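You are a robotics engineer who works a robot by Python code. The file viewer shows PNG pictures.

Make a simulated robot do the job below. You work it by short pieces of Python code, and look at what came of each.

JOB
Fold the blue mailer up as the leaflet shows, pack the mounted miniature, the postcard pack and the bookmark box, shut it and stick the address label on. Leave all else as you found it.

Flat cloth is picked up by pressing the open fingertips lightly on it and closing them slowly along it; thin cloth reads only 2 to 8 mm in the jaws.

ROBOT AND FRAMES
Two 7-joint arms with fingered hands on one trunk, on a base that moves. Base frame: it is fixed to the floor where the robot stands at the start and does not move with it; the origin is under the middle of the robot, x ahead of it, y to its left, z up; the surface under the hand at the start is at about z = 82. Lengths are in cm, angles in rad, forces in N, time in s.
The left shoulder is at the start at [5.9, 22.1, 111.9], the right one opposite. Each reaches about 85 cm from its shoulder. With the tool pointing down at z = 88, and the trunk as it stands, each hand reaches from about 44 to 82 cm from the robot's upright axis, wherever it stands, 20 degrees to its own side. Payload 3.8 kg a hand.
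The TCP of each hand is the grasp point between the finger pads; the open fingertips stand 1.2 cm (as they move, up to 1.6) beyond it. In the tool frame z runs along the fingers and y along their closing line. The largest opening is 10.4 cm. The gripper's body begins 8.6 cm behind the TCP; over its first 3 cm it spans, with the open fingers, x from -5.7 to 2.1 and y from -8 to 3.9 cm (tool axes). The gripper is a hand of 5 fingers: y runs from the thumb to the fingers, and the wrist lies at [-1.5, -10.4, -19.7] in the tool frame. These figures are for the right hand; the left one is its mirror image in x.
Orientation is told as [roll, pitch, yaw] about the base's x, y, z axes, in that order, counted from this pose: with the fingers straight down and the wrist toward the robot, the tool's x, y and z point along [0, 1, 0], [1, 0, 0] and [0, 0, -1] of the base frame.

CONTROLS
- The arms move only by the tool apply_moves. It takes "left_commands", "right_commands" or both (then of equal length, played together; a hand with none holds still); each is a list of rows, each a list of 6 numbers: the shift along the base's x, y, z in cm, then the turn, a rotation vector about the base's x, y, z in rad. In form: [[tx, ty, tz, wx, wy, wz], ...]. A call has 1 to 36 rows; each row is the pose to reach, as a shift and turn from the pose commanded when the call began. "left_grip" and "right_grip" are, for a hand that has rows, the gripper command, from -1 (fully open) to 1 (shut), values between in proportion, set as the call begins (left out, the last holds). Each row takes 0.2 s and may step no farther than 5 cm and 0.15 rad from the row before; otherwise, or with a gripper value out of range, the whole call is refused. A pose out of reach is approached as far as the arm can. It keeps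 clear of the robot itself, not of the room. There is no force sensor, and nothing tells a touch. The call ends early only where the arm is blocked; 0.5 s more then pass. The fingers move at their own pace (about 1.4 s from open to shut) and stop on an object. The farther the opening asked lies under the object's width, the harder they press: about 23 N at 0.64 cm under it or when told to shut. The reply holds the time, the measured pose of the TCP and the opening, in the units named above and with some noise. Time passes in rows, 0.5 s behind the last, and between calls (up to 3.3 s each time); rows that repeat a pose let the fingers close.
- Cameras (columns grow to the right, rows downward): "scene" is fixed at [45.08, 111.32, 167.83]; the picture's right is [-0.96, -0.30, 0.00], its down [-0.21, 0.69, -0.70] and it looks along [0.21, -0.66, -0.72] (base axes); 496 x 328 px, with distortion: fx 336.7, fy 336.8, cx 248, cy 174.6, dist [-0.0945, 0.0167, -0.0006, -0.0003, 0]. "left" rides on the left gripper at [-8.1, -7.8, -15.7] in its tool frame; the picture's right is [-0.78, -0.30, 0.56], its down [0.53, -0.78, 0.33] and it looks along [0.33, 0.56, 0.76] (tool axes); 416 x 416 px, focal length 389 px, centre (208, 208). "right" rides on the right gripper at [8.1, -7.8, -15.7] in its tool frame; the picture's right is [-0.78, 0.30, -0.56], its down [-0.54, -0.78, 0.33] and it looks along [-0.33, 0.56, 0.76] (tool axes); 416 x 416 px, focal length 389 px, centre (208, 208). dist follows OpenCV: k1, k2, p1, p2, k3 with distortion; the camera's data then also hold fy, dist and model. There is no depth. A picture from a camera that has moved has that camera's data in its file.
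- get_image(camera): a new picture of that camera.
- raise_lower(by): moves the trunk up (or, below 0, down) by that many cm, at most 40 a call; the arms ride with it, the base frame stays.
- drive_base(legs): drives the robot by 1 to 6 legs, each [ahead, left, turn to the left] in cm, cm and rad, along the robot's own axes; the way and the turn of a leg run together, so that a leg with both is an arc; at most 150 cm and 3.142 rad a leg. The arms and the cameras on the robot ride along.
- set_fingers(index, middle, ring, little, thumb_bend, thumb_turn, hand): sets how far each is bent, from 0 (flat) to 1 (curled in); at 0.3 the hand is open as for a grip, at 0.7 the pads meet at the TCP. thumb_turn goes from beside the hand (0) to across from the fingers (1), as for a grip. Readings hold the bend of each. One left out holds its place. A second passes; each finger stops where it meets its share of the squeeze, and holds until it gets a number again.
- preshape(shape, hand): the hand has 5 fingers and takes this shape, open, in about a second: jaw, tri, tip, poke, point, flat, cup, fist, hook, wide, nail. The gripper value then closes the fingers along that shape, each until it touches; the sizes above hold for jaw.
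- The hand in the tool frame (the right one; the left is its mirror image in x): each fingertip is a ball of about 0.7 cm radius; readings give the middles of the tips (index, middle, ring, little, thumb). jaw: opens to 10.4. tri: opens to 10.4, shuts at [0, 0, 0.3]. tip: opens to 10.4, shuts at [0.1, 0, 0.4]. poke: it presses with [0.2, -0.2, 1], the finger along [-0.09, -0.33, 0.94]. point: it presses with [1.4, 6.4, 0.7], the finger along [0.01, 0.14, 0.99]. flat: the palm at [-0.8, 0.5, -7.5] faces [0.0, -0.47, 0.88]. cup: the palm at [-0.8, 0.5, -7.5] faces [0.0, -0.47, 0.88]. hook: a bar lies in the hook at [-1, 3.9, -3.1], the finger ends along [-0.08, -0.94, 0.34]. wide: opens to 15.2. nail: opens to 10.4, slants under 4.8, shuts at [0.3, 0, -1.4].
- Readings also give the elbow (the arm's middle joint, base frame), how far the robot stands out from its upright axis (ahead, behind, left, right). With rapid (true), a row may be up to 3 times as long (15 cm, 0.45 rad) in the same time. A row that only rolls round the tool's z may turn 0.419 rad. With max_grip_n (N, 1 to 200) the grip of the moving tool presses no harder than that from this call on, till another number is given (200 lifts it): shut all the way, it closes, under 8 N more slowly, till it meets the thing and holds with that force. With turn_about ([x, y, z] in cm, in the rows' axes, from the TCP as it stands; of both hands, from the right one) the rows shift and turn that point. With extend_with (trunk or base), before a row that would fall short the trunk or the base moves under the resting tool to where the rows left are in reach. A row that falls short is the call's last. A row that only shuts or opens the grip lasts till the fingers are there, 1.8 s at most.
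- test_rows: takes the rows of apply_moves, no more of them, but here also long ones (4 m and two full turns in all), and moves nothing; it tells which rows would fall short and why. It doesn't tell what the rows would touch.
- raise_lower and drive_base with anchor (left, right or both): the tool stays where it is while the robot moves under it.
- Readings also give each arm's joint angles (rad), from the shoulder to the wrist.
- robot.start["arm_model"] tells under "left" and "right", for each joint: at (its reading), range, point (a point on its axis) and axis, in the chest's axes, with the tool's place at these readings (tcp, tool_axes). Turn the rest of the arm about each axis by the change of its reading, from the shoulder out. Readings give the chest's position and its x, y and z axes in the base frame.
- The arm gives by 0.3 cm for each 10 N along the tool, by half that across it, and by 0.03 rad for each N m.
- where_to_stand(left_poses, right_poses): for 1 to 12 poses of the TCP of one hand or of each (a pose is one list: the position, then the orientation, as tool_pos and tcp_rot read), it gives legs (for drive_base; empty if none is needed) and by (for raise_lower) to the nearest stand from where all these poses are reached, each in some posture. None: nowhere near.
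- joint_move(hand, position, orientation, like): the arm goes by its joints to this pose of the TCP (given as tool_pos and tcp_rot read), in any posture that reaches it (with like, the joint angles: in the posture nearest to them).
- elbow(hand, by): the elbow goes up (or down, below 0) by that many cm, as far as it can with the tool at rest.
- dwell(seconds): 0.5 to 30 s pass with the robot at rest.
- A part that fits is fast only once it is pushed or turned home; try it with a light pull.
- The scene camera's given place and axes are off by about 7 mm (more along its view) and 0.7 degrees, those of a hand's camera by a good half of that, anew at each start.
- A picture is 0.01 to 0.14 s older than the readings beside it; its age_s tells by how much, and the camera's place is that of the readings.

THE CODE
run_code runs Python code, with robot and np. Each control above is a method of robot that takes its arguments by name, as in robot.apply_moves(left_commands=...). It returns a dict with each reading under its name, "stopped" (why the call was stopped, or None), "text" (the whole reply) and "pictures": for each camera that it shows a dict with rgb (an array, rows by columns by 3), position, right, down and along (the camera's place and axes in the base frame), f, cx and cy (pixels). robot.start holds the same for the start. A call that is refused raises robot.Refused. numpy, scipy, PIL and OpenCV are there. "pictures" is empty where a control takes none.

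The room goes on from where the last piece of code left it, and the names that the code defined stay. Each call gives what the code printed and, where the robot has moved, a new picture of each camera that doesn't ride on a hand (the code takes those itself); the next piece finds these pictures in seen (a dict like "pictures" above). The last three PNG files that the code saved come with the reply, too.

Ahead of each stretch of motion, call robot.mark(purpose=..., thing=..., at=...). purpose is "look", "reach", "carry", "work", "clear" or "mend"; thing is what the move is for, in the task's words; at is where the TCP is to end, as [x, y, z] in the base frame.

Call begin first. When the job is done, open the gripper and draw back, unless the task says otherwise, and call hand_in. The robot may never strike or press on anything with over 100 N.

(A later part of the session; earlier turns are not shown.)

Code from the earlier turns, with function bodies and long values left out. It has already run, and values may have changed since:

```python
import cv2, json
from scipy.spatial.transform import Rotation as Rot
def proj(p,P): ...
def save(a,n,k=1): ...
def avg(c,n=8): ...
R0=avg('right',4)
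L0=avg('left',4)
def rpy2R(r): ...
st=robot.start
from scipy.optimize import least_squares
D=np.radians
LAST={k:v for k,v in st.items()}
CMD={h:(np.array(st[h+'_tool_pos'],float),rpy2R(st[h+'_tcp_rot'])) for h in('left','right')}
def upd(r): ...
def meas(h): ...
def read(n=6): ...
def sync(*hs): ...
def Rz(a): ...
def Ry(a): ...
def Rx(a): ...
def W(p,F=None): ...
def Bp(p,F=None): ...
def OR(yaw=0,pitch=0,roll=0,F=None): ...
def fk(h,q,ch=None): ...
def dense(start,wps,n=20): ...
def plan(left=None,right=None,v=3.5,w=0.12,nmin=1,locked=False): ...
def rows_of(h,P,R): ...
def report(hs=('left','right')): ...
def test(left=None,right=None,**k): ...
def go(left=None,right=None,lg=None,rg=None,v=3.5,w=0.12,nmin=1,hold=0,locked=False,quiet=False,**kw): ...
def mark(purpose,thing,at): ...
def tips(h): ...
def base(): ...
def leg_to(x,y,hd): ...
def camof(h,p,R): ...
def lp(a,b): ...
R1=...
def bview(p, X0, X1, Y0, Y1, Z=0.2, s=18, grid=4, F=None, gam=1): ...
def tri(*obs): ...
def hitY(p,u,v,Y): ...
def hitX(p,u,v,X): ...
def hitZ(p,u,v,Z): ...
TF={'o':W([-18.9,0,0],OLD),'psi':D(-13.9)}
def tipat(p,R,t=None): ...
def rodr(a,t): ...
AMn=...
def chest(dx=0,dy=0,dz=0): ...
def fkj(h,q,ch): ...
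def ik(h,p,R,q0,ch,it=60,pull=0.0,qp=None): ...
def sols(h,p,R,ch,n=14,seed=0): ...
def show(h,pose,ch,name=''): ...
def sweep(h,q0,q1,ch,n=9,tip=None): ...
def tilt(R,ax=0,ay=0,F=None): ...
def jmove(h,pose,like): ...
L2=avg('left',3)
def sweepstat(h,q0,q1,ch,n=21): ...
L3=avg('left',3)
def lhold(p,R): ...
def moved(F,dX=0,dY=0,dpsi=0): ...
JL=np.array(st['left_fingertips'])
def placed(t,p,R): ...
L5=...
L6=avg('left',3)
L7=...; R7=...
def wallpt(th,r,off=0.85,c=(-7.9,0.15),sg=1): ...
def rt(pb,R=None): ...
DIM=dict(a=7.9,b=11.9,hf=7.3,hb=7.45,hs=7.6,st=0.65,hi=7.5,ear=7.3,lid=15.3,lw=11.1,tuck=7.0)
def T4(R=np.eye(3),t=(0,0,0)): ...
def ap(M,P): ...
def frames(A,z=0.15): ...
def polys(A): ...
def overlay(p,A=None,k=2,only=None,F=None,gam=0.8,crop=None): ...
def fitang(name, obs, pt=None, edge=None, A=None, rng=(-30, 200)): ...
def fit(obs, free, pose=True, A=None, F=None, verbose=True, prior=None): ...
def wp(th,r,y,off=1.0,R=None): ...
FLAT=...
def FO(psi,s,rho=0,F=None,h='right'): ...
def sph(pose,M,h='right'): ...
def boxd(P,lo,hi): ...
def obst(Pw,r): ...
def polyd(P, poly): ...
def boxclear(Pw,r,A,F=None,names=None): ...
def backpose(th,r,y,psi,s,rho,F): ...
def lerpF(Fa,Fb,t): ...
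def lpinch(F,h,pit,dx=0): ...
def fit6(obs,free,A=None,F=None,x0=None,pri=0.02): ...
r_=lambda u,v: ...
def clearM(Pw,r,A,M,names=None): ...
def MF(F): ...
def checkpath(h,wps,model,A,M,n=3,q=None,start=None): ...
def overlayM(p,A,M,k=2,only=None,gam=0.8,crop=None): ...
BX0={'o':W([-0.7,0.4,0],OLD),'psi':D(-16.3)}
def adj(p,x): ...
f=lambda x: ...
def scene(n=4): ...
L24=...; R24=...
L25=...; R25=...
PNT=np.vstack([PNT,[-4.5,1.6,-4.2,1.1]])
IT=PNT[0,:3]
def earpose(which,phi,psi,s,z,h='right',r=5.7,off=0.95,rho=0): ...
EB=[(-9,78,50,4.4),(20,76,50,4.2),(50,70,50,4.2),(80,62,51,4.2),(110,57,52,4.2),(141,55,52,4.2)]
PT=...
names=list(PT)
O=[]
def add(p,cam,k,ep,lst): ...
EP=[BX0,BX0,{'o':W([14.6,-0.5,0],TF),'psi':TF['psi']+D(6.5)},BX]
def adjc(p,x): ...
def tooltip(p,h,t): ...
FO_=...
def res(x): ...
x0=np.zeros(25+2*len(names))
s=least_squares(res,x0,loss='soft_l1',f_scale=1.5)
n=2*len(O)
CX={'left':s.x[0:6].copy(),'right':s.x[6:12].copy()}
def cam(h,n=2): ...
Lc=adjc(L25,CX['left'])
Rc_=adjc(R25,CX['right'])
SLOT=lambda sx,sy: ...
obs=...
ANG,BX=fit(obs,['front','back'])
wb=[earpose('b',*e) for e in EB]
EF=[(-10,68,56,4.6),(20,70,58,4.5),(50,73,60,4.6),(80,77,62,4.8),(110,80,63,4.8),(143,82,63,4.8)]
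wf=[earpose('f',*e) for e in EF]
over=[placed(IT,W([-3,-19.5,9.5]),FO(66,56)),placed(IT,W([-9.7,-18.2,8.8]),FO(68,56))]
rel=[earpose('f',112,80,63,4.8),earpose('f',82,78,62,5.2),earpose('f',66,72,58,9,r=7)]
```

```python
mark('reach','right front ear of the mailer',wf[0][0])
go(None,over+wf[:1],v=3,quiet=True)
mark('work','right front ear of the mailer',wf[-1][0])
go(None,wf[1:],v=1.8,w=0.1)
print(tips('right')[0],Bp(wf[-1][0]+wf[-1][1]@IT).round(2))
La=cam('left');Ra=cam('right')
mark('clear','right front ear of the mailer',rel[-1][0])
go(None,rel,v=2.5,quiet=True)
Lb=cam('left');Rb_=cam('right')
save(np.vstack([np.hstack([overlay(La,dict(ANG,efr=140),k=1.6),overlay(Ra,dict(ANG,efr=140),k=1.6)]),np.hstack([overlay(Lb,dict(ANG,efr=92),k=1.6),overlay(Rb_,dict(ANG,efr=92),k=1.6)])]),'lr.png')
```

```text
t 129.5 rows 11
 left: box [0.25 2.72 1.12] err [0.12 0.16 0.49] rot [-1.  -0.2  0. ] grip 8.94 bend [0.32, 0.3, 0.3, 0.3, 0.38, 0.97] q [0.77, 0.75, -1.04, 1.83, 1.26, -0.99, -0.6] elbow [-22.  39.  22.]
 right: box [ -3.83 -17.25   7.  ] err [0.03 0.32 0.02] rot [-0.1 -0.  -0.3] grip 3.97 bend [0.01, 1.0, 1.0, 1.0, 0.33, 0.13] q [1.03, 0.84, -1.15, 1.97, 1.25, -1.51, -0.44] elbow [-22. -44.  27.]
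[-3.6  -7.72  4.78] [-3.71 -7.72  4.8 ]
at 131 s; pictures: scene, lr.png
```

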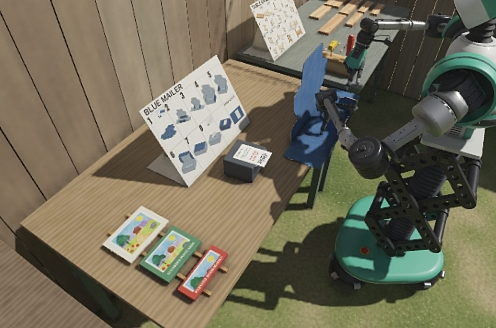

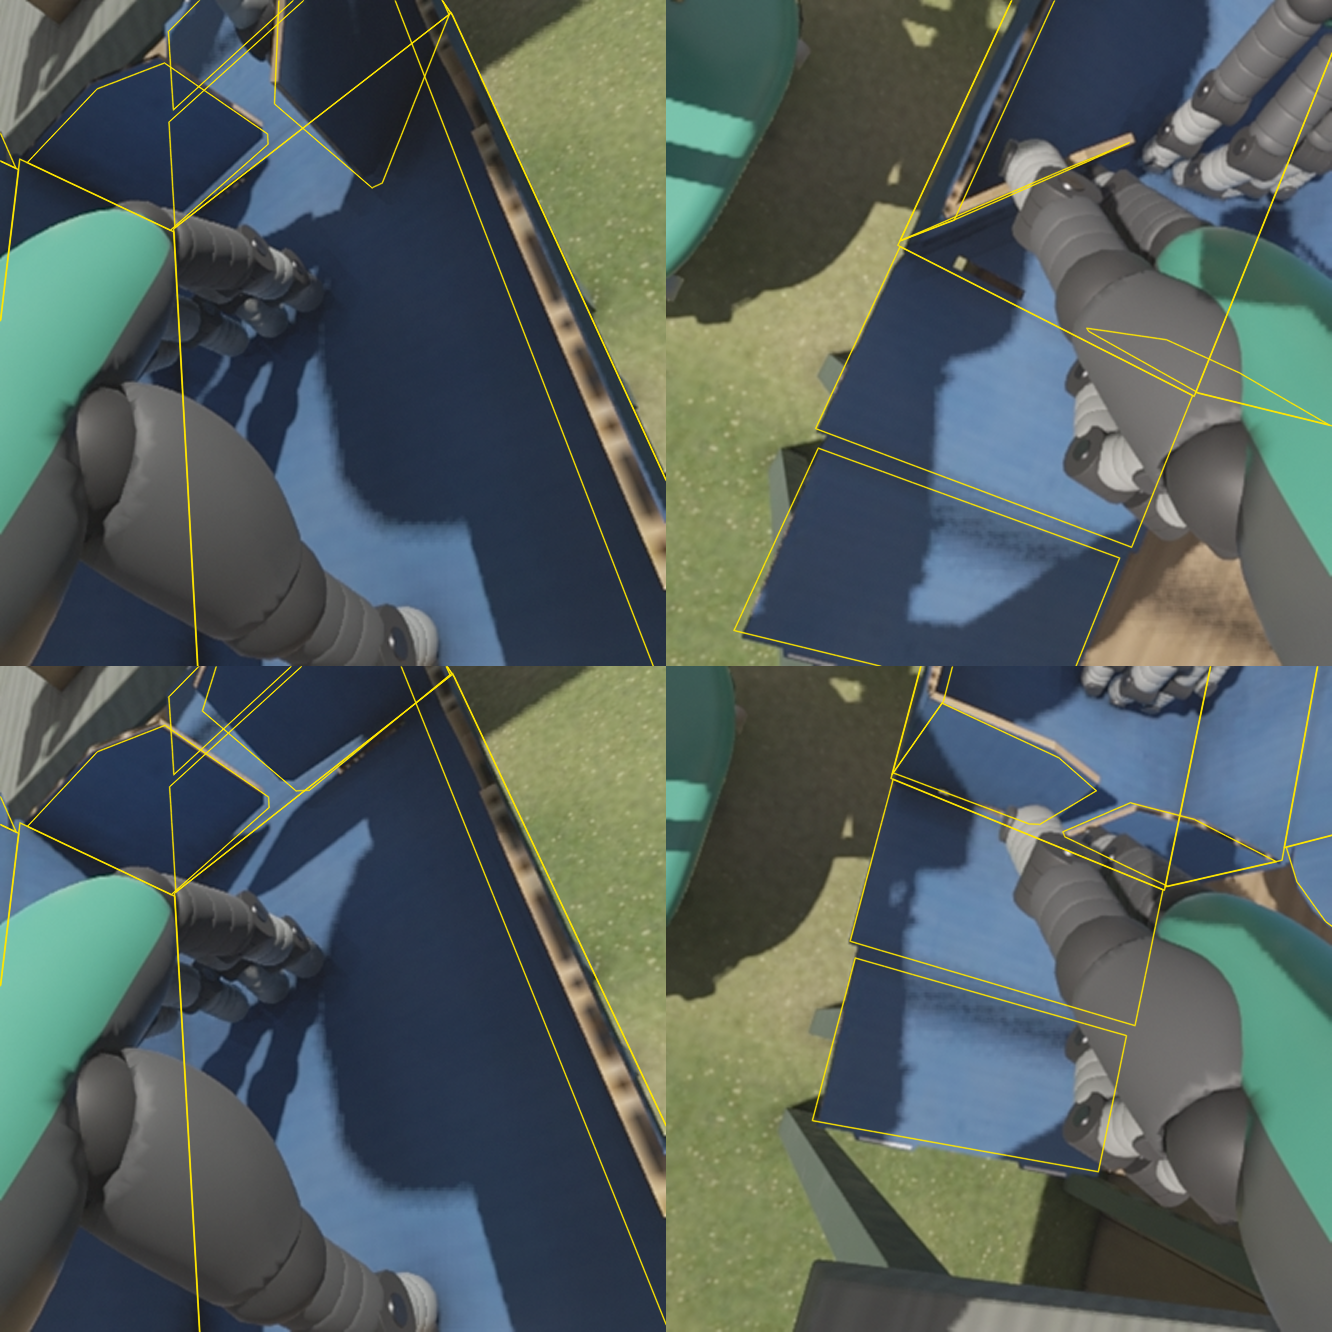

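```python
obs=[(Lb,487/1.6,(790-666)/1.6,'front',[-7.3,1.05,0]),(Lb,655/1.6,(1180-666)/1.6,'front',[-7.3,-10,0],[-7.3,10,0]),(Rb_,(934-666)/1.6,(695-666)/1.6,'front',[-7.2,-11.6,0]),(Rb_,(1099-666)/1.6,(778-666)/1.6,'efr',[-5.6,-7.37,0]),
(Rb_,(1137-666)/1.6,(806-666)/1.6,'ebr',[5.6,-7.37,0]),(Rb_,(1280-666)/1.6,(861-666)/1.6,'ebr',[7.15,0,0]),(Lb,160/1.6,(720-666)/1.6,'ebr',[5.6,-7.37,0])]
ANG.update(efr=93,front=86);ANG,_=fit(obs,['front','back','efr','ebr'],pose=False)
def JAW(g):
    t=(g+1)/2;L=lambda a,b,c:np.array(a)+(np.array(b)-np.array(a))*t*2 if t<.5 else np.array(b)+(np.array(c)-np.array(b))*(t*2-1)
    S=[]
    for x,dy,dz in((0.62,0,-.1),(-1.1,0,0.02),(-2.78,0.05,-.4),(-4.25,0.1,-1.9)):
        tip=L([5.9,.38],[3.27,.42],[.7,.4])+[dy,dz];pip=L([6.2,-4.3],[4.7,-3.9],[3.1,-3.7])+[0,dz*.5]
        S+=[[x,*tip,.78],[x,*(tip*.5+pip*.5+[.3,0]),.85],[x,*pip,1.1],[x*1.1+.3,2.5,-8.3,1.5]]
    tip=L([-5.9,.2],[-3.4,.3],[-.8,.3]);ip=L([-4.8,-2.6],[-3.7,-2.3],[-2.6,-1.9])
    S+=[[0,*tip,.82],[0.1,*ip,1.0],[0.4,*(ip*.5+np.array([-2.2,-9])*.5),1.5],[0.6,-2.2,-9,1.7]]
    return np.vstack([S,FLAT[17:]])
def sidepose(th,al,r,X,yaw,pit,g,h='right',off=0.9,inner=True,roll=0):
    sg=-1 if h=='right' else 1;t=D(th);a=D(al);d=DIM
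    T=np.array([d['b'],0.15])+d['hs']*np.array([np.cos(t),np.sin(t)])+d['st']*np.array([np.cos(t+a/2),np.sin(t+a/2)])
    c=T+r*np.array([np.cos(t+a),np.sin(t+a)])+off*np.array([np.sin(t+a),-np.cos(t+a)])
    R=OR(-sg*yaw,pit,roll);tp=JAW(g)[0,:3]*([1,1,1] if h=='right' else [-1,1,1])
    return placed(tp,W([X,sg*c[0],c[1]]),R)
def sideplan(h):
    sg=-1 if h=='right' else 1;tp=JAW(-1)[0,:3]*([1,1,1] if h=='right' else [-1,1,1])
    xe=lambda Y,tx: Bp(W([tx,Bp(W([-6,Y,0]),TF)[1],0],TF))[0]
    R0_=OR(-sg*4,-54)
    pre=[placed(tp,W([xe(sg*22,-5.5),sg*22,3]),R0_),placed(tp,W([xe(sg*22,-4),sg*22,-1.2]),R0_),placed(tp,W([xe(sg*22,-1.05),sg*22,-1.3]),R0_)]
    x0=xe(sg*22,-1.05)
    A=[sidepose(10,0,1.9,x0,4,-54,-1,h),sidepose(22,0,2.1,x0+0.8,8,-54,-1,h),sidepose(38,2,2.5,-4.5,17,-53,-1,h),sidepose(55,6,3.2,-3.3,40,-48,-1,h),sidepose(72,10,4.2,-2.0,65,-38,-1,h),sidepose(86,14,5.0,-1.6,85,-28,-1,h)]
    return pre,A
pre,Aw=sideplan('right')
ths=[0,0,0,10,22,38,55,72,86];als=[0,0,0,0,0,2,6,10,14]
checkpath('right',pre[1:]+Aw,JAW(-1),lambda s:dict(ANG,sr=np.interp(s,range(9),ths),ir=np.interp(s,range(9),als)),MF(BX),n=1,start=pre[0])
mid=[(W([-8,-25,13]),OR(50,-5)),(W([-15,-24,6]),OR(20,-40))]
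test(None,mid+pre+Aw)
```

```text
pose TF [ 4.6  11.46  0.  ] 2.0 {'front': np.float64(86.0), 'back': np.float64(84.2), 'efr': np.float64(94.0), 'ebr': np.float64(89.4)} res [-3.  -0.8  0.1 -3.1 -1.1 -3.6 -0.6 -1.4  1.2 -0.7  1.1 -1.2  2. ]
0.0 low -7.3 {} {} ik 0.0 0.42
1.0 low -11.5 {'sr': (2.3, 0), 'ir': (1.3, 8)} {} ik 0.0 0.58
2.0 low -11.6 {'sr': (1.5, 1), 'ir': (-0.6, 12)} {} ik 0.0 0.65
3.0 low -9.3 {'sr': (1.8, 0), 'ir': (-0.4, 5)} {} ik 0.0 0.58
4.0 low -7.1 {'sr': (2.0, 0), 'ir': (-0.9, 5)} {} ik 0.0 0.51
5.0 low -4.0 {'sr': (2.4, 0), 'ir': (-0.9, 6)} {} ik 0.0 0.42
6.0 low -0.2 {'ir': (-0.2, 1)} {} ik 0.1 0.0
7.0 low 4.1 {'ir': (-0.0, 0)} {} ik 33.1 0.0
8.0 low 7.3 {'ir': (-0.0, 0)} {} ik 11.3 0.0
32 rows: right hand would fall short: row 8, 9, 10, 11, 12, 13, 14, 15, 16, 25, 26, 27, 28, 29, 30, 31, 32 (row 8: joint 4 at its end (1 is at the shoulder); short by 0.7 cm and 0.052 rad; another posture of the arm reaches the last pose; with extend_with the robot looks for a place from which the rows are in reach)
right fingertips at the last pose, as now bent (base frame): [[41.5, -15.9, 99.8], [40.5, -26.7, 97.9], [41.8, -27.6, 98.2], [43.3, -28.4, 98.6], [37.4, -19.5, 99.9]]
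at 133 s; pictures: scene
```

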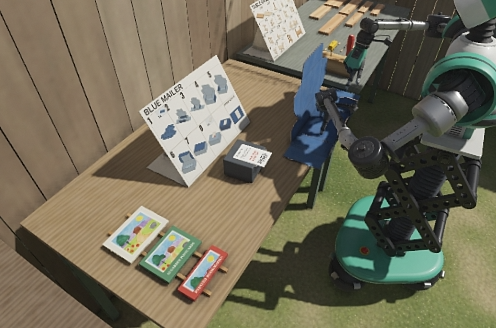

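```python
import inspect
ps=scene(); pl=cam('left'); pr=cam('right')
save(overlay(ps,k=3),'s.png'); save(overlay(pl,k=2),'l.png'); save(overlay(pr,k=2),'r.png')
report(); print(base()); print(LAST.keys())
```

```text
left: box [0.25 2.74 1.15] err [0.13 0.18 0.52] rot [-1.1 -0.3  0. ] grip 8.97 bend [0.32, 0.3, 0.3, 0.3, 0.38, 0.97] q [0.77, 0.75, -1.04, 1.83, 1.26, -0.98, -0.6] elbow [-22.  39.  22.]
 right: box [ -3.84 -25.1   10.21] err [-0.04  0.14 -0.11] rot [-0.1 -0.3  0.4] grip 3.93 bend [0.0, 1.0, 1.0, 1.0, 0.33, 0.13] q [0.98, 1.12, -1.0, 2.03, 1.42, -1.41, -0.48] elbow [-28. -49.  31.]
[ 3.47   1.24  -0.241]
dict_keys(['stopped', 'text', 'time_s', 'left_tool_pos', 'left_tcp_rot', 'left_grip_width', 'left_shape', 'left_bend', 'left_fingertips', 'left_joint angles', 'left_elbow', 'right_tool_pos', 'right_tcp_rot', 'right_grip_width', 'right_shape', 'right_bend', 'right_fingertips', 'right_joint angles', 'right_elbow', 'trunk travel left (down, up)', 'robot x, y, heading', 'stands out', 'chest position', 'chest axes', 'pictures', 'arm_model', "left joints allow a turn about the tool's z of", "right joints allow a turn about the tool's z of", 'left hand out of reach, approached as far as the arm can'])
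at 135 s; pictures: s.png, l.png, r.png
```

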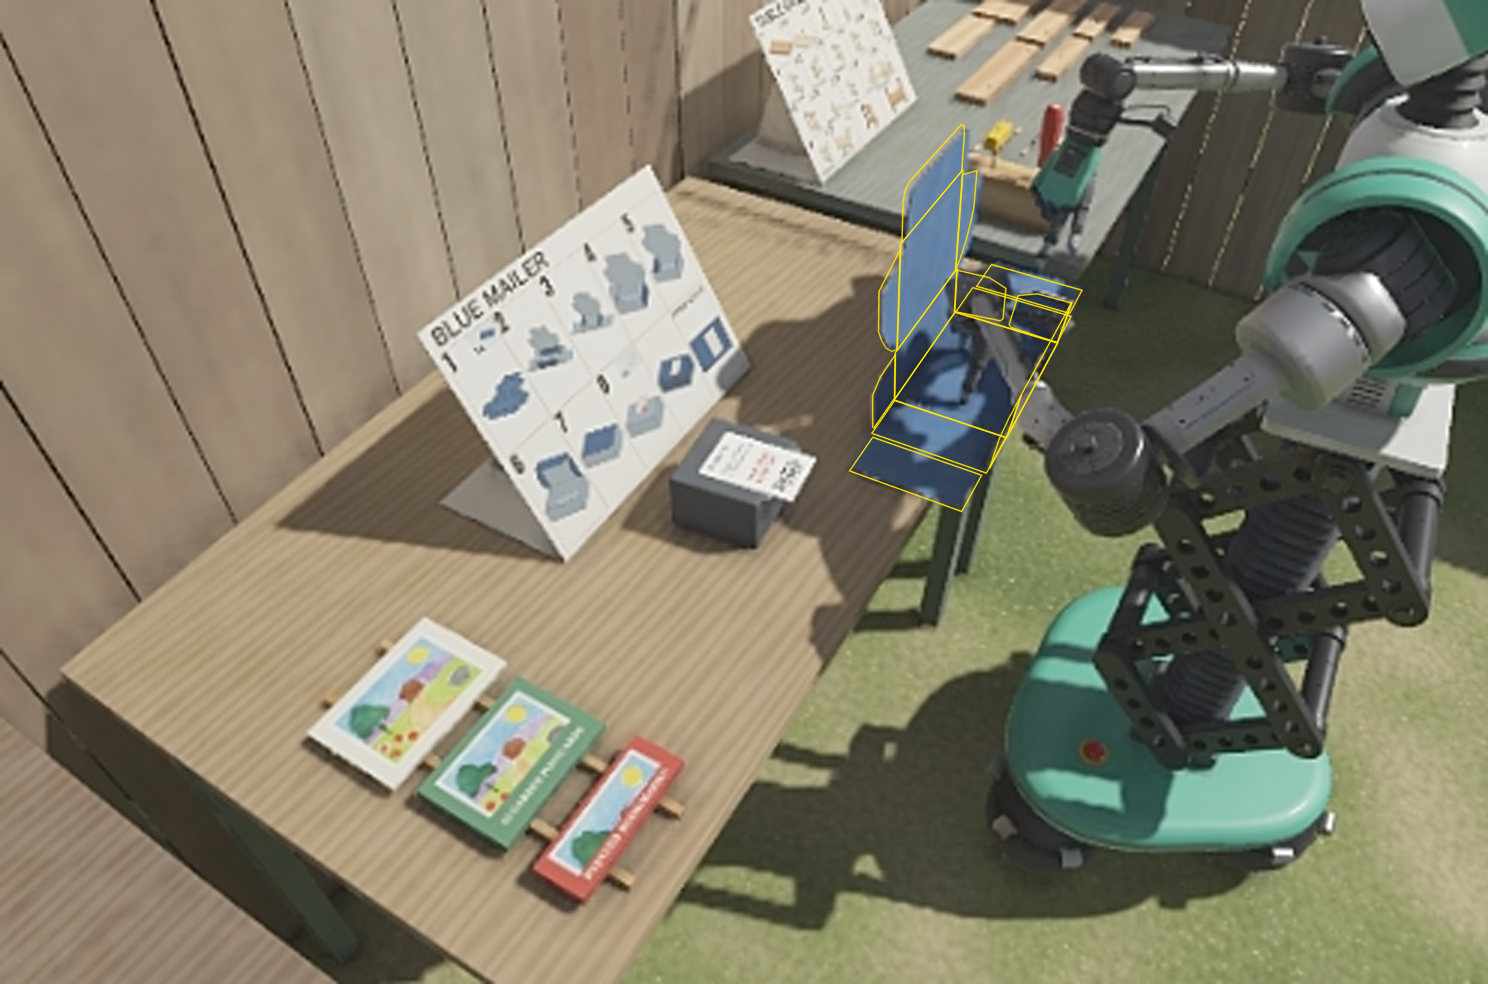

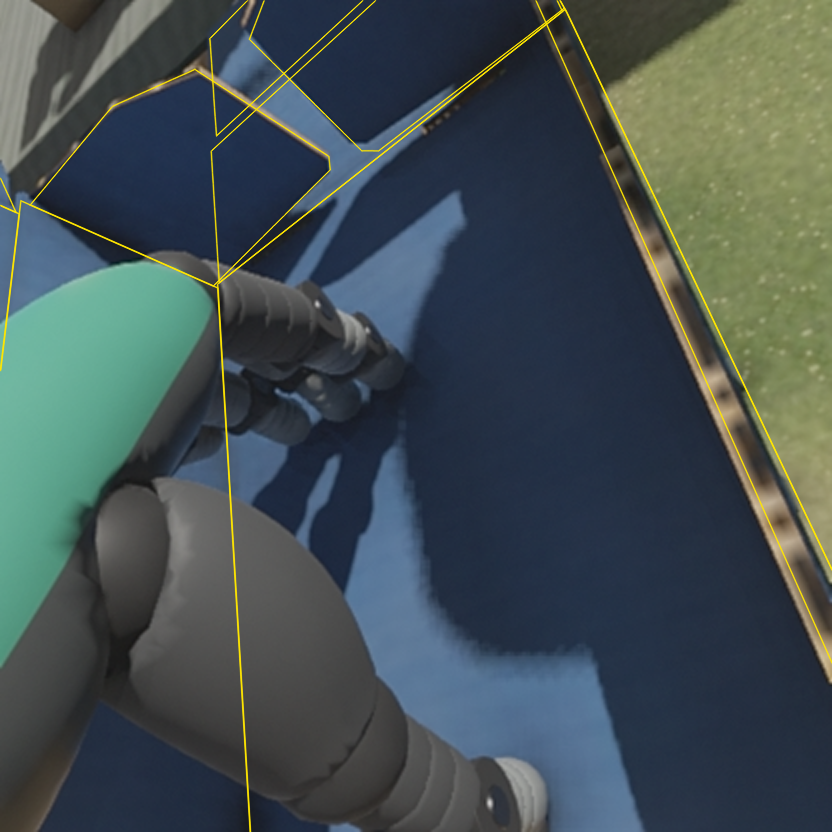

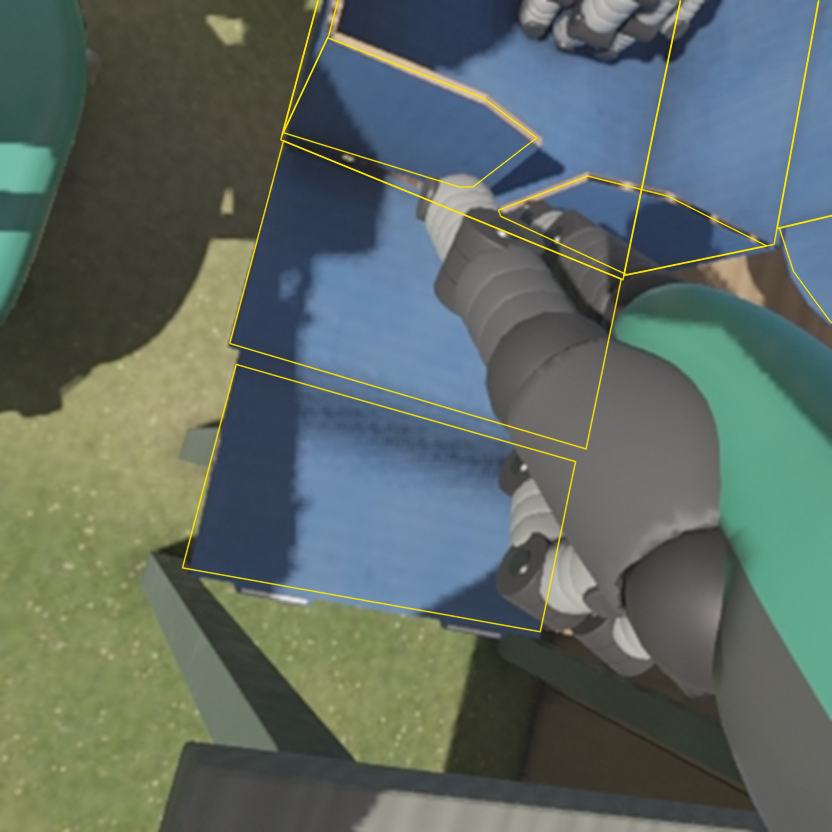

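```python
print(AMn['right']['rg'].round(2)); print(AMn['left']['rg'].round(2))
print(LAST['trunk travel left (down, up)'],LAST['stands out'],LAST['chest position'])
pre,Aw=sideplan('right')
Bw=[sidepose(88,30,5.0,-1.2,90,-25,0.05),sidepose(90,60,5.0,-1,90,-18,0.05),sidepose(90,90,5.0,-1,90,-10,0.05),sidepose(90,135,5.0,-1,90,0,0.05),(W([-1,-11.55,3]),OR(90,0))]
ch=chest();q=np.array(LAST['right_joint angles']);sh=fkj('right',q,ch)[2]
print([Bp(s,TF).round(1) for s in sh])
for w in pre+Aw+Bw:
    wr=w[0]+w[1]@np.array([-1.5,-10.4,-19.7]);print(Bp(w[0],TF).round(1),Bp(wr,TF).round(1),np.linalg.norm(wr-sh[1]).round(1))
```

```text
[[-1.15  2.97]
 [-0.4   2.57]
 [-2.57  2.57]
 [ 0.03  2.51]
 [-2.86  2.86]
 [-2.01  2.01]
 [-3.    3.  ]]
[[-1.15  2.97]
 [-0.4   2.57]
 [-2.57  2.57]
 [ 0.03  2.51]
 [-2.86  2.86]
 [-2.01  2.01]
 [-3.    3.  ]]
[-28.2, 17.4] [48.7, 37.2, 47.9, 54.9] [2.9, 1.76, 121.2]
[array([-34.8,  -6.2,  38.8]), array([-34.8, -13.1,  38.8]), array([-31.8, -21. ,  36.4]), array([-22.1, -38.3,  30.7]), array([-12.8, -32.6,  30.7]), array([  2.4, -16.3,  32.4]), array([  2.8, -14.9,  27.1])]
[ -9.1 -11.9  -1.6] [-30.9 -15.7   1.6] 37.5
[ -7.6 -11.9  -5.8] [-29.4 -15.7  -2.6] 41.8
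[ -4.7 -11.8  -5.9] [-26.4 -15.6  -2.7] 42.4
[ -4.7 -11.9  -3.6] [-26.4 -15.7  -0.4] 40.1
[ -3.8 -11.9  -1.4] [-25.2 -17.2   1.8] 38.4
[ -2.5 -11.5   1.7] [-22.8 -20.1   5.2] 36.3
[ -0.7 -10.9   5.2] [-15.7 -26.5  10.6] 36.5
[ 1.8 -9.2  8.7] [ -4.7 -28.5  17.8] 39.7
[ 3.8 -6.4 11. ] [  4.3 -24.9  23.5] 43.5
[ 4.5 -2.  12.3] [  6.6 -19.7  25.7] 43.9
[ 4.6  0.7 11. ] [  6.7 -15.2  26.5] 43.2
[4.6 1.9 9. ] [  6.5 -11.7  26.6] 43.1
[4.6 1.2 5.5] [ 6.4 -9.2 25.2] 43.5
[ 4.  -0.1  3. ] [  5.9 -10.5  22.7] 43.8
at 135 s; pictures: none, as the robot has not moved
```

```python
def sh_(wps,dx=0,dy=0,dz=0):
    d=Rz(TF['psi'])@np.array([dx,dy,dz]);return [(w[0]+d,w[1]) for w in wps]
mid=(W([-12,-27,9]),OR(35,-40))
for dx,dy,dz in ((8,0,0),(12,0,0),(12,-4,0),(10,0,5)):
    print(dx,dy,dz);test(right=sh_([mid]+pre+Aw+Bw,dx,dy,dz))
for dx in (0,8,12):
    q=np.array(LAST['right_joint angles']);ch=chest(-dx);out=[]
    P,R=dense(CMD['right'],[mid]+pre+Aw+Bw,3);R=R.as_matrix()
    for i,(p,r) in enumerate(zip(P,R)):
        q,e,mg,ps=ik('right',p,r,q,ch,it=30,pull=0.2)
        if i%3==0: print(dx,i//3,round(e,1),round(mg,2),q.round(2),Bp(ps[3],TF).round(0))
```

```text
8 0 0
38 rows: right hand would fall short: row 16 (row 16: the arm would meet the robot's body; short by 0.4 cm and 0.0 rad; another posture of the arm reaches the last pose; with extend_with the robot looks for a place from which the rows are in reach)
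right fingertips at the last pose, as now bent (base frame): [[50.8, -9.5, 87.5], [50.8, -20.1, 90.8], [52.3, -20.6, 91.3], [53.9, -21.1, 91.8], [47.1, -12.9, 89.8]]
12 0 0
38 rows: right hand would fall short: row 15 (row 15: the arm would meet the robot's body; short by 0.6 cm and 0.035 rad; another posture of the arm reaches the last pose; with extend_with the robot looks for a place from which the rows are in reach)
right fingertips at the last pose, as now bent (base frame): [[54.7, -10.5, 87.5], [54.7, -21.0, 90.8], [56.1, -21.5, 91.3], [57.8, -22.1, 91.8], [51.0, -13.8, 89.8]]
12 -4 0
38 rows: every row is in reach
right fingertips at the last pose, as now bent (base frame): [[53.7, -14.4, 87.5], [53.7, -24.9, 90.8], [55.2, -25.4, 91.3], [56.8, -26.0, 91.8], [50.0, -17.7, 89.8]]
10 0 5
38 rows: every row is in reach
right fingertips at the last pose, as now bent (base frame): [[52.7, -10.0, 92.5], [52.8, -20.6, 95.8], [54.2, -21.1, 96.3], [55.8, -21.6, 96.8], [49.1, -13.4, 94.8]]
0 0 0.0 0.49 [ 1.06  1.14 -1.09  2.03  1.45 -1.38 -0.48] [-22. -39.  32.]
0 1 2.0 0.0 [ 2.07  2.44 -2.57  2.34  2.38 -0.45 -1.7 ] [-53. -33.  28.]
0 2 32.7 0.0 [ 2.21  2.57 -2.57  2.42  2.86 -0.39 -3.  ] [-53. -30.  24.]
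0 3 36.8 0.0 [ 2.29  2.57 -2.57  2.35  2.86 -0.39 -3.  ] [-52. -30.  23.]
0 4 38.8 0.0 [ 2.36  2.57 -2.57  2.37  2.86 -0.33 -3.  ] [-51. -30.  22.]
0 5 37.0 0.0 [ 2.34  2.57 -2.57  2.41  2.86 -0.3  -3.  ] [-51. -30.  22.]
0 6 34.7 0.0 [ 2.33  2.57 -2.57  2.41  2.86 -0.26 -3.  ] [-52. -30.  22.]
0 7 26.7 0.0 [ 2.29  2.57 -2.57  2.35  2.86 -0.26 -2.71] [-52. -30.  23.]
0 8 18.1 0.0 [ 2.38  2.44 -2.57  2.2   2.43 -0.48 -1.87] [-49. -33.  23.]
0 9 0.0 0.52 [-0.17  1.09 -0.13  1.95  2.34 -0.76 -1.53] [-35. -39.  25.]
0 10 0.0 0.67 [ 0.3   0.78 -0.23  1.79  1.87 -1.33 -1.21] [-27. -33.  19.]
0 11 0.0 0.68 [ 0.5   0.75 -0.42  1.77  1.84 -1.33 -1.14] [-23. -32.  20.]
0 12 0.0 0.71 [ 0.62  0.76 -0.61  1.8   1.73 -1.26 -1.03] [-21. -32.  21.]
0 13 0.0 0.7 [ 0.75  0.77 -0.8   1.81  1.63 -1.22 -0.93] [-19. -32.  22.]
0 14 0.0 0.73 [ 0.87  0.78 -1.    1.79  1.52 -1.2  -0.84] [-18. -32.  24.]
0 15 0.0 0.74 [ 0.84  0.82 -1.03  1.78  1.53 -1.14 -0.9 ] [-19. -33.  24.]
8 0 0.0 0.58 [ 1.18  0.93 -1.15  1.68  1.46 -1.42 -0.62] [-25. -35.  31.]
8 1 9.6 0.0 [ 2.31  2.17 -2.57  2.21  2.44 -0.29 -1.6 ] [-53. -38.  28.]
8 2 36.2 0.0 [ 2.32  2.57 -2.57  2.51  2.8  -0.12 -3.  ] [-60. -30.  22.]
8 3 41.4 0.0 [ 2.36  2.57 -2.57  2.51  2.78 -0.15 -3.  ] [-59. -30.  21.]
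8 4 0.0 0.75 [ 0.49  0.98 -1.62  1.74  1.76  1.26 -0.76] [-35. -36.  22.]
8 5 0.0 0.68 [ 0.06  0.99 -1.07  1.83  1.6   1.03 -0.83] [-42. -36.  21.]
8 6 0.0 0.62 [-0.04  1.02 -0.9   1.89  1.54  0.89 -0.8 ] [-43. -37.  21.]
8 7 0.0 0.56 [-0.02  1.14 -0.84  1.96  1.49  0.73 -0.67] [-42. -39.  24.]
8 8 0.0 0.62 [ 0.3   1.31 -0.96  1.89  0.82  0.48  0.16] [-39. -41.  29.]
8 9 0.0 0.84 [ 0.91  1.22 -1.29  1.67 -0.23  0.67  1.28] [-33. -40.  31.]
8 10 0.0 0.95 [ 1.14  0.98 -1.3   1.42 -0.65  1.05  1.6 ] [-26. -36.  30.]
8 11 0.0 0.92 [ 1.22  0.85 -1.31  1.39 -0.75  1.09  1.69] [-23. -33.  30.]
8 12 0.0 0.97 [ 1.27  0.79 -1.37  1.42 -0.9   1.03  1.83] [-21. -32.  31.]
8 13 0.0 0.99 [ 1.31  0.73 -1.44  1.43 -1.06  1.01  1.96] [-20. -30.  31.]
8 14 0.0 0.92 [ 1.32  0.67 -1.48  1.41 -1.24  1.03  2.08] [-19. -29.  31.]
8 15 0.0 0.96 [ 1.25  0.69 -1.44  1.4  -1.28  1.03  2.04] [-20. -29.  30.]
12 0 0.0 0.57 [ 1.24  0.82 -1.16  1.48  1.45 -1.44 -0.7 ] [-26. -33.  31.]
12 1 0.0 0.43 [ 0.34  1.6  -0.98  2.08  1.13  0.4   0.05] [-45. -42.  38.]
12 2 0.0 0.59 [ 0.02  1.03 -1.03  1.92  1.63  1.03 -0.87] [-46. -37.  22.]
12 3 0.0 0.79 [-0.05  0.86 -0.89  1.72  1.47  0.92 -0.77] [-48. -34.  18.]
12 4 0.0 0.85 [-0.05  0.78 -0.78  1.66  1.41  0.81 -0.75] [-47. -32.  16.]
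12 5 0.0 0.76 [-0.12  0.79 -0.68  1.76  1.44  0.75 -0.81] [-49. -33.  17.]
12 6 0.0 0.7 [-0.12  0.85 -0.64  1.81  1.43  0.67 -0.78] [-49. -34.  18.]
12 7 0.0 0.65 [-0.07  0.97 -0.63  1.87  1.37  0.53 -0.62] [-47. -36.  21.]
12 8 0.0 0.74 [ 0.45  1.22 -1.02  1.77  0.69  0.44  0.33] [-41. -40.  28.]
12 9 0.0 1.01 [ 1.03  1.11 -1.36  1.5  -0.24  0.73  1.31] [-34. -38.  30.]
12 10 0.0 0.87 [ 1.22  0.84 -1.34  1.2  -0.63  1.14  1.56] [-27. -33.  30.]
12 11 0.0 0.83 [ 1.27  0.72 -1.33  1.15 -0.73  1.18  1.63] [-24. -30.  31.]
12 12 0.0 0.89 [ 1.31  0.66 -1.38  1.18 -0.87  1.12  1.76] [-23. -29.  31.]
12 13 0.0 0.92 [ 1.34  0.6  -1.42  1.19 -1.02  1.09  1.87] [-22. -27.  31.]
12 14 0.0 0.91 [ 1.34  0.55 -1.47  1.17 -1.19  1.1   1.97] [-21. -26.  31.]
12 15 0.0 0.92 [ 1.27  0.57 -1.43  1.16 -1.23  1.09  1.93] [-22. -26.  30.]
at 137 s; pictures: scene
```

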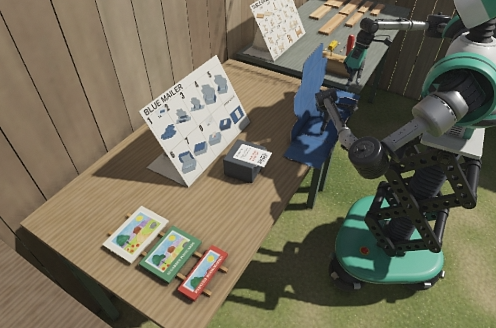

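```python
def sideplan2(h,yaw0,pit0=-52,Y0=23.0,roll=0):
    sg=-1 if h=='right' else 1;mir=np.array([1,1,1] if h=='right' else [-1,1,1]);J=JAW(-1)
    R0_=OR(-sg*yaw0,pit0,roll*(-sg))
    T=J[[0,4,8,12],:3]*mir; ex=Rz(TF['psi'])@[1,0,0]
    k=int(np.argmax(T@R0_.T@ex)); tp=T[k]
    xe=lambda Y,tx: Bp(W([tx,Bp(W([-6,Y,0]),TF)[1],0],TF))[0]
    pre=[placed(tp,W([xe(sg*Y0,-5.0),sg*(Y0+1),3]),R0_),placed(tp,W([xe(sg*Y0,-3.8),sg*Y0,-1.2]),R0_),placed(tp,W([xe(sg*Y0,-1.05),sg*Y0,-1.3]),R0_)]
    return k,pre,(T@R0_.T-R0_@tp)@Rz(BX['psi'])
for y0,p0 in ((25,-52),(35,-52),(45,-50),(45,-42)):
    k,pre2,off=sideplan2('right',y0,p0);print(y0,p0,k,off.round(1).tolist())
    A2=[sidepose(22,0,2.1,-6.5,y0+3,p0,-1),sidepose(38,2,2.5,-5,y0+8,p0+2,-1),sidepose(55,6,3.2,-3.5,y0*.5+35,-45,-1),sidepose(72,10,4.2,-2.0,72,-38,-1),sidepose(86,14,5.0,-1.6,85,-28,-1)]
    for dx,dy in ((0,0),(5,-3)):
        test(right=sh_([(W([-12,-28,9]),OR((y0+72)/2,-35))]+pre2+A2+Bw,dx,dy))
```

```text
25 -52 2 [[-1.3, 3.2, -0.2], [-0.4, 1.6, -0.3], [-0.0, 0.0, 0.0], [-0.4, -1.8, 1.0]]
34 rows: every row is in reach
right fingertips at the last pose, as now bent (base frame): [[43.0, -7.6, 87.5], [43.1, -18.2, 90.8], [44.5, -18.7, 91.3], [46.1, -19.2, 91.8], [39.4, -10.9, 89.8]]
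34 rows: every row is in reach
right fingertips at the last pose, as now bent (base frame): [[47.1, -11.7, 87.5], [47.2, -22.3, 90.8], [48.6, -22.8, 91.3], [50.2, -23.3, 91.8], [43.5, -15.1, 89.8]]
35 -52 2 [[-1.8, 2.9, -0.2], [-0.7, 1.5, -0.3], [-0.0, 0.0, 0.0], [-0.1, -1.9, 1.0]]
32 rows: every row is in reach
right fingertips at the last pose, as now bent (base frame): [[43.0, -7.6, 87.5], [43.1, -18.2, 90.8], [44.5, -18.7, 91.3], [46.1, -19.2, 91.8], [39.4, -10.9, 89.8]]
32 rows: every row is in reach
right fingertips at the last pose, as now bent (base frame): [[47.1, -11.7, 87.5], [47.2, -22.3, 90.8], [48.6, -22.8, 91.3], [50.2, -23.3, 91.8], [43.5, -15.1, 89.8]]
45 -50 3 [[-2.5, 4.4, -1.2], [-1.2, 3.2, -1.3], [-0.2, 1.8, -1.0], [0.0, -0.0, 0.0]]
31 rows: every row is in reach
right fingertips at the last pose, as now bent (base frame): [[43.0, -7.6, 87.5], [43.1, -18.2, 90.8], [44.5, -18.7, 91.3], [46.1, -19.2, 91.8], [39.4, -10.9, 89.8]]
31 rows: every row is in reach
right fingertips at the last pose, as now bent (base frame): [[47.1, -11.7, 87.5], [47.2, -22.3, 90.8], [48.6, -22.8, 91.3], [50.2, -23.3, 91.8], [43.5, -15.1, 89.8]]
45 -42 3 [[-2.6, 4.2, -1.4], [-1.4, 3.1, -1.5], [-0.4, 1.7, -1.1], [-0.0, -0.0, 0.0]]
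31 rows: every row is in reach
right fingertips at the last pose, as now bent (base frame): [[43.0, -7.6, 87.5], [43.1, -18.2, 90.8], [44.5, -18.7, 91.3], [46.1, -19.2, 91.8], [39.4, -10.9, 89.8]]
31 rows: every row is in reach
right fingertips at the last pose, as now bent (base frame): [[47.1, -11.7, 87.5], [47.2, -22.3, 90.8], [48.6, -22.8, 91.3], [50.2, -23.3, 91.8], [43.5, -15.1, 89.8]]
at 140 s; pictures: scene
```

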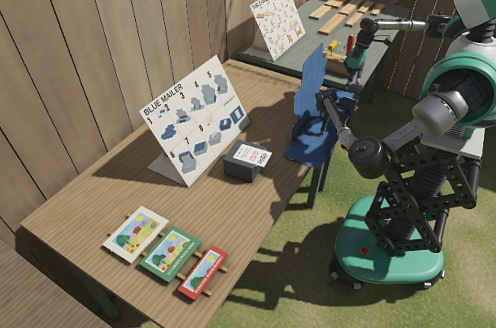

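```python
def simside(h,wps,gs,start,n=4,A0=None,al0=0,th0=0,M=None):
    k=h[0];A=dict(A0 or ANG);M=MF(BX) if M is None else M;th=th0;al=al0
    P,R=dense(start,wps,n);R=R.as_matrix()
    for i,(p,r) in enumerate(zip(P,R)):
        g=np.interp(i/n,np.arange(len(gs)),gs);Pw,rr=sph((p,r),JAW(g),h)
        def cl(th,al):
            A['s'+k]=th;A['i'+k]=al;pp=polys(A);best=(9,None,None,0)
            for nm in ('s'+k,'i'+k):
                h_,o=polyd(Pw,ap(M,pp[nm]));d=np.hypot(h_,o)-rr-0.14
                if nm[0]=='s' and th>=90: continue
                j=int(d.argmin())
                if d[j]<best[0]: best=(d[j],nm,j,o[j])
            return best
        for it in range(400):
            b=cl(th,al)
            if b[0]>=0: break
            if th<90: th+=0.5;al=min(th*0.5,8+th*0.08)
            else: al+=0.5
        PT=(Pw-TF['o'])@Rz(TF['psi'])
        tb=(boxd(PT,[0,-15.2,-4],[70,130,0])-rr).min();tg=(boxd(PT,[-5,-100,-4],[70,-21.8,0])-rr).min()
        A['s'+k]=th;A['i'+k]=al
        c=clearM(Pw,rr,A,M);c.pop('i'+k,None)
        print(f'{i/n:.2f} th {th:.0f} al {al:.0f} gap {b[0]:.1f} {b[1]} sph {b[2]} edge {b[3]:.1f} table {tb:.1f} grey {tg:.1f}',c,{a:v for a,v in obst(Pw,rr).items() if v<4})
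def sideplan3(h,yaw0=24,pit0=-54,Y0=23.6):
    sg=-1 if h=='right' else 1;mir=np.array([1,1,1] if h=='right' else [-1,1,1]);J=JAW(-1)
    R0_=OR(-sg*yaw0,pit0);tp=J[8,:3]*mir
    xe=lambda Y,tx: Bp(W([tx,Bp(W([-6,Y,0]),TF)[1],0],TF))[0]
    x0=xe(sg*Y0,-1.1)
    pre=[placed(tp,W([xe(sg*Y0,-5.5),sg*(Y0+1.5),3.5]),R0_),placed(tp,W([xe(sg*Y0,-4.2),sg*(Y0+.6),-1.6]),R0_),placed(tp,W([x0,sg*Y0,-2.1]),R0_)]
    A=[placed(tp,W([x0,sg*Y0,0.0]),R0_),placed(tp,W([x0+0.5,sg*(Y0-.3),2.0]),R0_),
       sidepose(35,8,1.2,-6.3,yaw0+6,-54,-1,h,off=1.3),sidepose(55,11,2.8,-4.6,50,-50,-1,h,off=1.2),sidepose(72,13,4.4,-3.0,72,-40,-1,h),sidepose(86,15,5.3,-2.2,86,-30,-1,h)]
    return pre,A
pre,Aw=sideplan3('right')
mid=(W([-11,-29,9]),OR(48,-22))
simside('right',[mid]+pre+Aw,[-1]*11,CMD['right'])
```

```text
0.00 th 0 al 0 gap 6.7 ir sph 4 edge 0.0 table 7.0 grey 11.8 {} {}
0.25 th 0 al 0 gap 7.7 ir sph 4 edge 0.0 table 8.0 grey 10.4 {} {}
0.50 th 0 al 0 gap 8.5 ir sph 4 edge 0.0 table 8.8 grey 8.9 {} {}
0.75 th 0 al 0 gap 9.0 None sph None edge 0.0 table 9.5 grey 7.7 {} {}
1.00 th 0 al 0 gap 9.0 None sph None edge 0.0 table 10.1 grey 6.8 {} {}
1.25 th 0 al 0 gap 9.0 None sph None edge 0.0 table 9.7 grey 6.1 {} {}
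1.50 th 0 al 0 gap 7.5 ir sph 4 edge 1.6 table 8.4 grey 6.5 {} {}
1.75 th 0 al 0 gap 5.5 ir sph 4 edge 3.0 table 6.8 grey 8.5 {} {}
2.00 th 0 al 0 gap 3.9 ir sph 8 edge 3.5 table 5.7 grey 6.7 {} {}
2.25 th 0 al 0 gap 3.1 ir sph 8 edge 3.5 table 5.0 grey 6.2 {} {}
2.50 th 0 al 0 gap 2.3 ir sph 8 edge 3.2 table 4.4 grey 5.9 {} {}
2.75 th 0 al 0 gap 2.0 ir sph 8 edge 2.8 table 3.9 grey 5.5 {} {}
3.00 th 0 al 0 gap 1.9 ir sph 8 edge 2.2 table 3.4 grey 5.2 {} {}
3.25 th 0 al 0 gap 1.4 ir sph 12 edge 2.0 table 2.7 grey 5.1 {} {}
3.50 th 0 al 0 gap 0.6 ir sph 12 edge 1.0 table 1.7 grey 4.5 {'sr': (1.9, 0)} {}
3.75 th 0 al 0 gap 0.1 ir sph 9 edge 1.0 table 0.7 grey 4.0 {'sr': (1.5, 1)} {}
4.00 th 2 al 1 gap 0.0 ir sph 13 edge 0.8 table 0.3 grey 3.8 {'sr': (1.3, 1)} {}
4.25 th 4 al 2 gap 0.1 ir sph 13 edge 0.8 table 0.3 grey 3.8 {'sr': (1.3, 1)} {}
4.50 th 6 al 3 gap 0.1 ir sph 13 edge 0.8 table 0.3 grey 3.8 {'sr': (1.2, 1)} {}
4.75 th 8 al 4 gap 0.0 ir sph 13 edge 0.8 table 0.3 grey 4.0 {'sr': (1.1, 1)} {}
5.00 th 10 al 5 gap 0.0 ir sph 13 edge 0.8 table 0.3 grey 4.2 {'sr': (1.0, 0)} {}
5.25 th 12 al 6 gap 0.1 ir sph 9 edge 0.5 table 0.4 grey 4.4 {'sr': (0.8, 0)} {}
5.50 th 14 al 7 gap 0.1 ir sph 5 edge 0.8 table 0.6 grey 4.6 {'sr': (0.6, 0)} {}
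5.75 th 17 al 8 gap 0.0 ir sph 5 edge 0.7 table 0.9 grey 4.9 {'sr': (0.5, 0)} {}
6.00 th 20 al 10 gap 0.1 ir sph 5 edge 0.5 table 1.2 grey 5.2 {'sr': (0.5, 0)} {}
6.25 th 24 al 10 gap 0.1 ir sph 5 edge 0.3 table 1.9 grey 5.4 {'sr': (0.5, 0)} {}
6.50 th 30 al 10 gap 0.0 ir sph 1 edge 0.8 table 2.6 grey 5.7 {'sr': (0.9, 0)} {}
6.75 th 34 al 11 gap 0.1 ir sph 1 edge 0.5 table 3.3 grey 5.7 {'sr': (1.2, 0)} {}
7.00 th 36 al 11 gap 0.1 ir sph 1 edge 0.3 table 4.0 grey 5.8 {'sr': (1.5, 0)} {}
7.25 th 42 al 11 gap 0.0 ir sph 1 edge 0.0 table 5.1 grey 6.2 {'sr': (1.6, 0)} {}
7.50 th 46 al 12 gap 0.1 ir sph 1 edge 0.0 table 4.3 grey 6.2 {'sr': (1.9, 0)} {}
7.75 th 50 al 12 gap 0.0 ir sph 0 edge 0.0 table 3.5 grey 6.1 {'sr': (2.3, 0)} {}
8.00 th 54 al 12 gap 0.1 ir sph 0 edge 0.0 table 2.7 grey 6.3 {} {}
8.25 th 58 al 13 gap 0.0 ir sph 0 edge 0.0 table 2.2 grey 6.8 {} {}
8.50 th 63 al 13 gap 0.1 ir sph 0 edge 0.0 table 2.3 grey 7.5 {} {}
8.75 th 68 al 13 gap 0.0 ir sph 0 edge 0.0 table 3.0 grey 8.2 {} {}
9.00 th 72 al 14 gap 0.0 ir sph 0 edge 0.0 table 4.1 grey 9.0 {} {}
9.25 th 76 al 14 gap 0.1 ir sph 0 edge 0.0 table 4.9 grey 9.7 {} {}
9.50 th 79 al 14 gap 0.1 ir sph 0 edge 0.0 table 5.7 grey 10.6 {} {}
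9.75 th 82 al 15 gap 0.0 ir sph 0 edge 0.0 table 6.5 grey 11.5 {} {}
10.00 th 86 al 15 gap 0.1 ir sph 0 edge 0.0 table 7.2 grey 12.5 {} {}
at 140 s; pictures: none, as the robot has not moved
```

```python
pL,RL=CMD['left'];dY=Rz(BX['psi'])@np.array([0,1,0]);up=np.array([0,0,1.])
Lw=[(pL+1.6*up+0.2*dY,RL),(pL+1.6*up+3.0*dY,RL),(pL+3.2*dY-0.03*up,RL)]
if test(left=Lw,right=[mid]+pre[:2]):
    mark('reach','blue mailer: right side wall',pre[2][0])
    upd(robot.preshape(shape='jaw',hand='right'))
    go(left=Lw,right=[mid]+pre[:2],rg=-1)
    pr=cam('right');pl=cam('left');ps=scene()
    im=overlay(pr,k=2)
    E=np.array([W([0,y,0],TF) for y in np.linspace(-15.2,10,40)]);uv,z=proj(pr,E)
    for u in uv: cv2.circle(im,tuple(np.round(u*2).astype(int)),1,(255,0,0),-1)
    save(im,'r.png');save(overlay(pl,k=2),'l.png');save(overlay(ps,k=4,crop=(250,20,430,200)),'s.png');print(tips('right'),tips('left'))
```

```text
16 rows: every row is in reach
left fingertips at the last pose, as now bent (base frame): [[45.9, -6.3, 82.5], [47.6, -6.5, 82.4], [49.3, -6.7, 82.8], [50.7, -6.5, 84.9], [47.2, 5.0, 82.6]]
right fingertips at the last pose, as now bent (base frame): [[30.5, -23.9, 84.9], [22.5, -27.9, 78.5], [22.3, -29.5, 78.6], [22.1, -31.3, 78.7], [25.8, -22.0, 83.0]]
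t 147.1 rows 16
 left: box [0.18 5.81 1.15] err [0.05 0.05 0.55] rot [-1.2 -0.1 -0.1] grip 9.49 bend [0.32, 0.3, 0.3, 0.3, 0.34, 0.97] q [0.76, 0.84, -1.03, 1.86, 1.34, -0.96, -0.67] elbow [-23.  41.  23.]
 right: box [-13.96 -22.66  -6.45] err [-0.02  0.42 -0.02] rot [-0.   0.1 -0. ] grip 10.16 bend [0.31, 0.3, 0.3, 0.3, 0.3, 0.97] q [-0.7, 0.0, 0.27, 1.78, 2.3, -0.91, -2.28] elbow [-58. -23.  16.]
[[-10.88 -20.62  -1.97]
 [-10.01 -22.14  -1.94]
 [ -9.63 -23.67  -1.65]
 [-10.64 -25.86  -0.7 ]
 [-17.06 -24.05 -11.42]] [[ 0.48 -0.09  1.03]
 [ 2.13  0.11  1.01]
 [ 3.76  0.3   1.33]
 [ 5.14  0.76  3.37]
 [-0.66 11.79  0.87]]
at 147 s; pictures: scene, r.png, l.png, s.png
```

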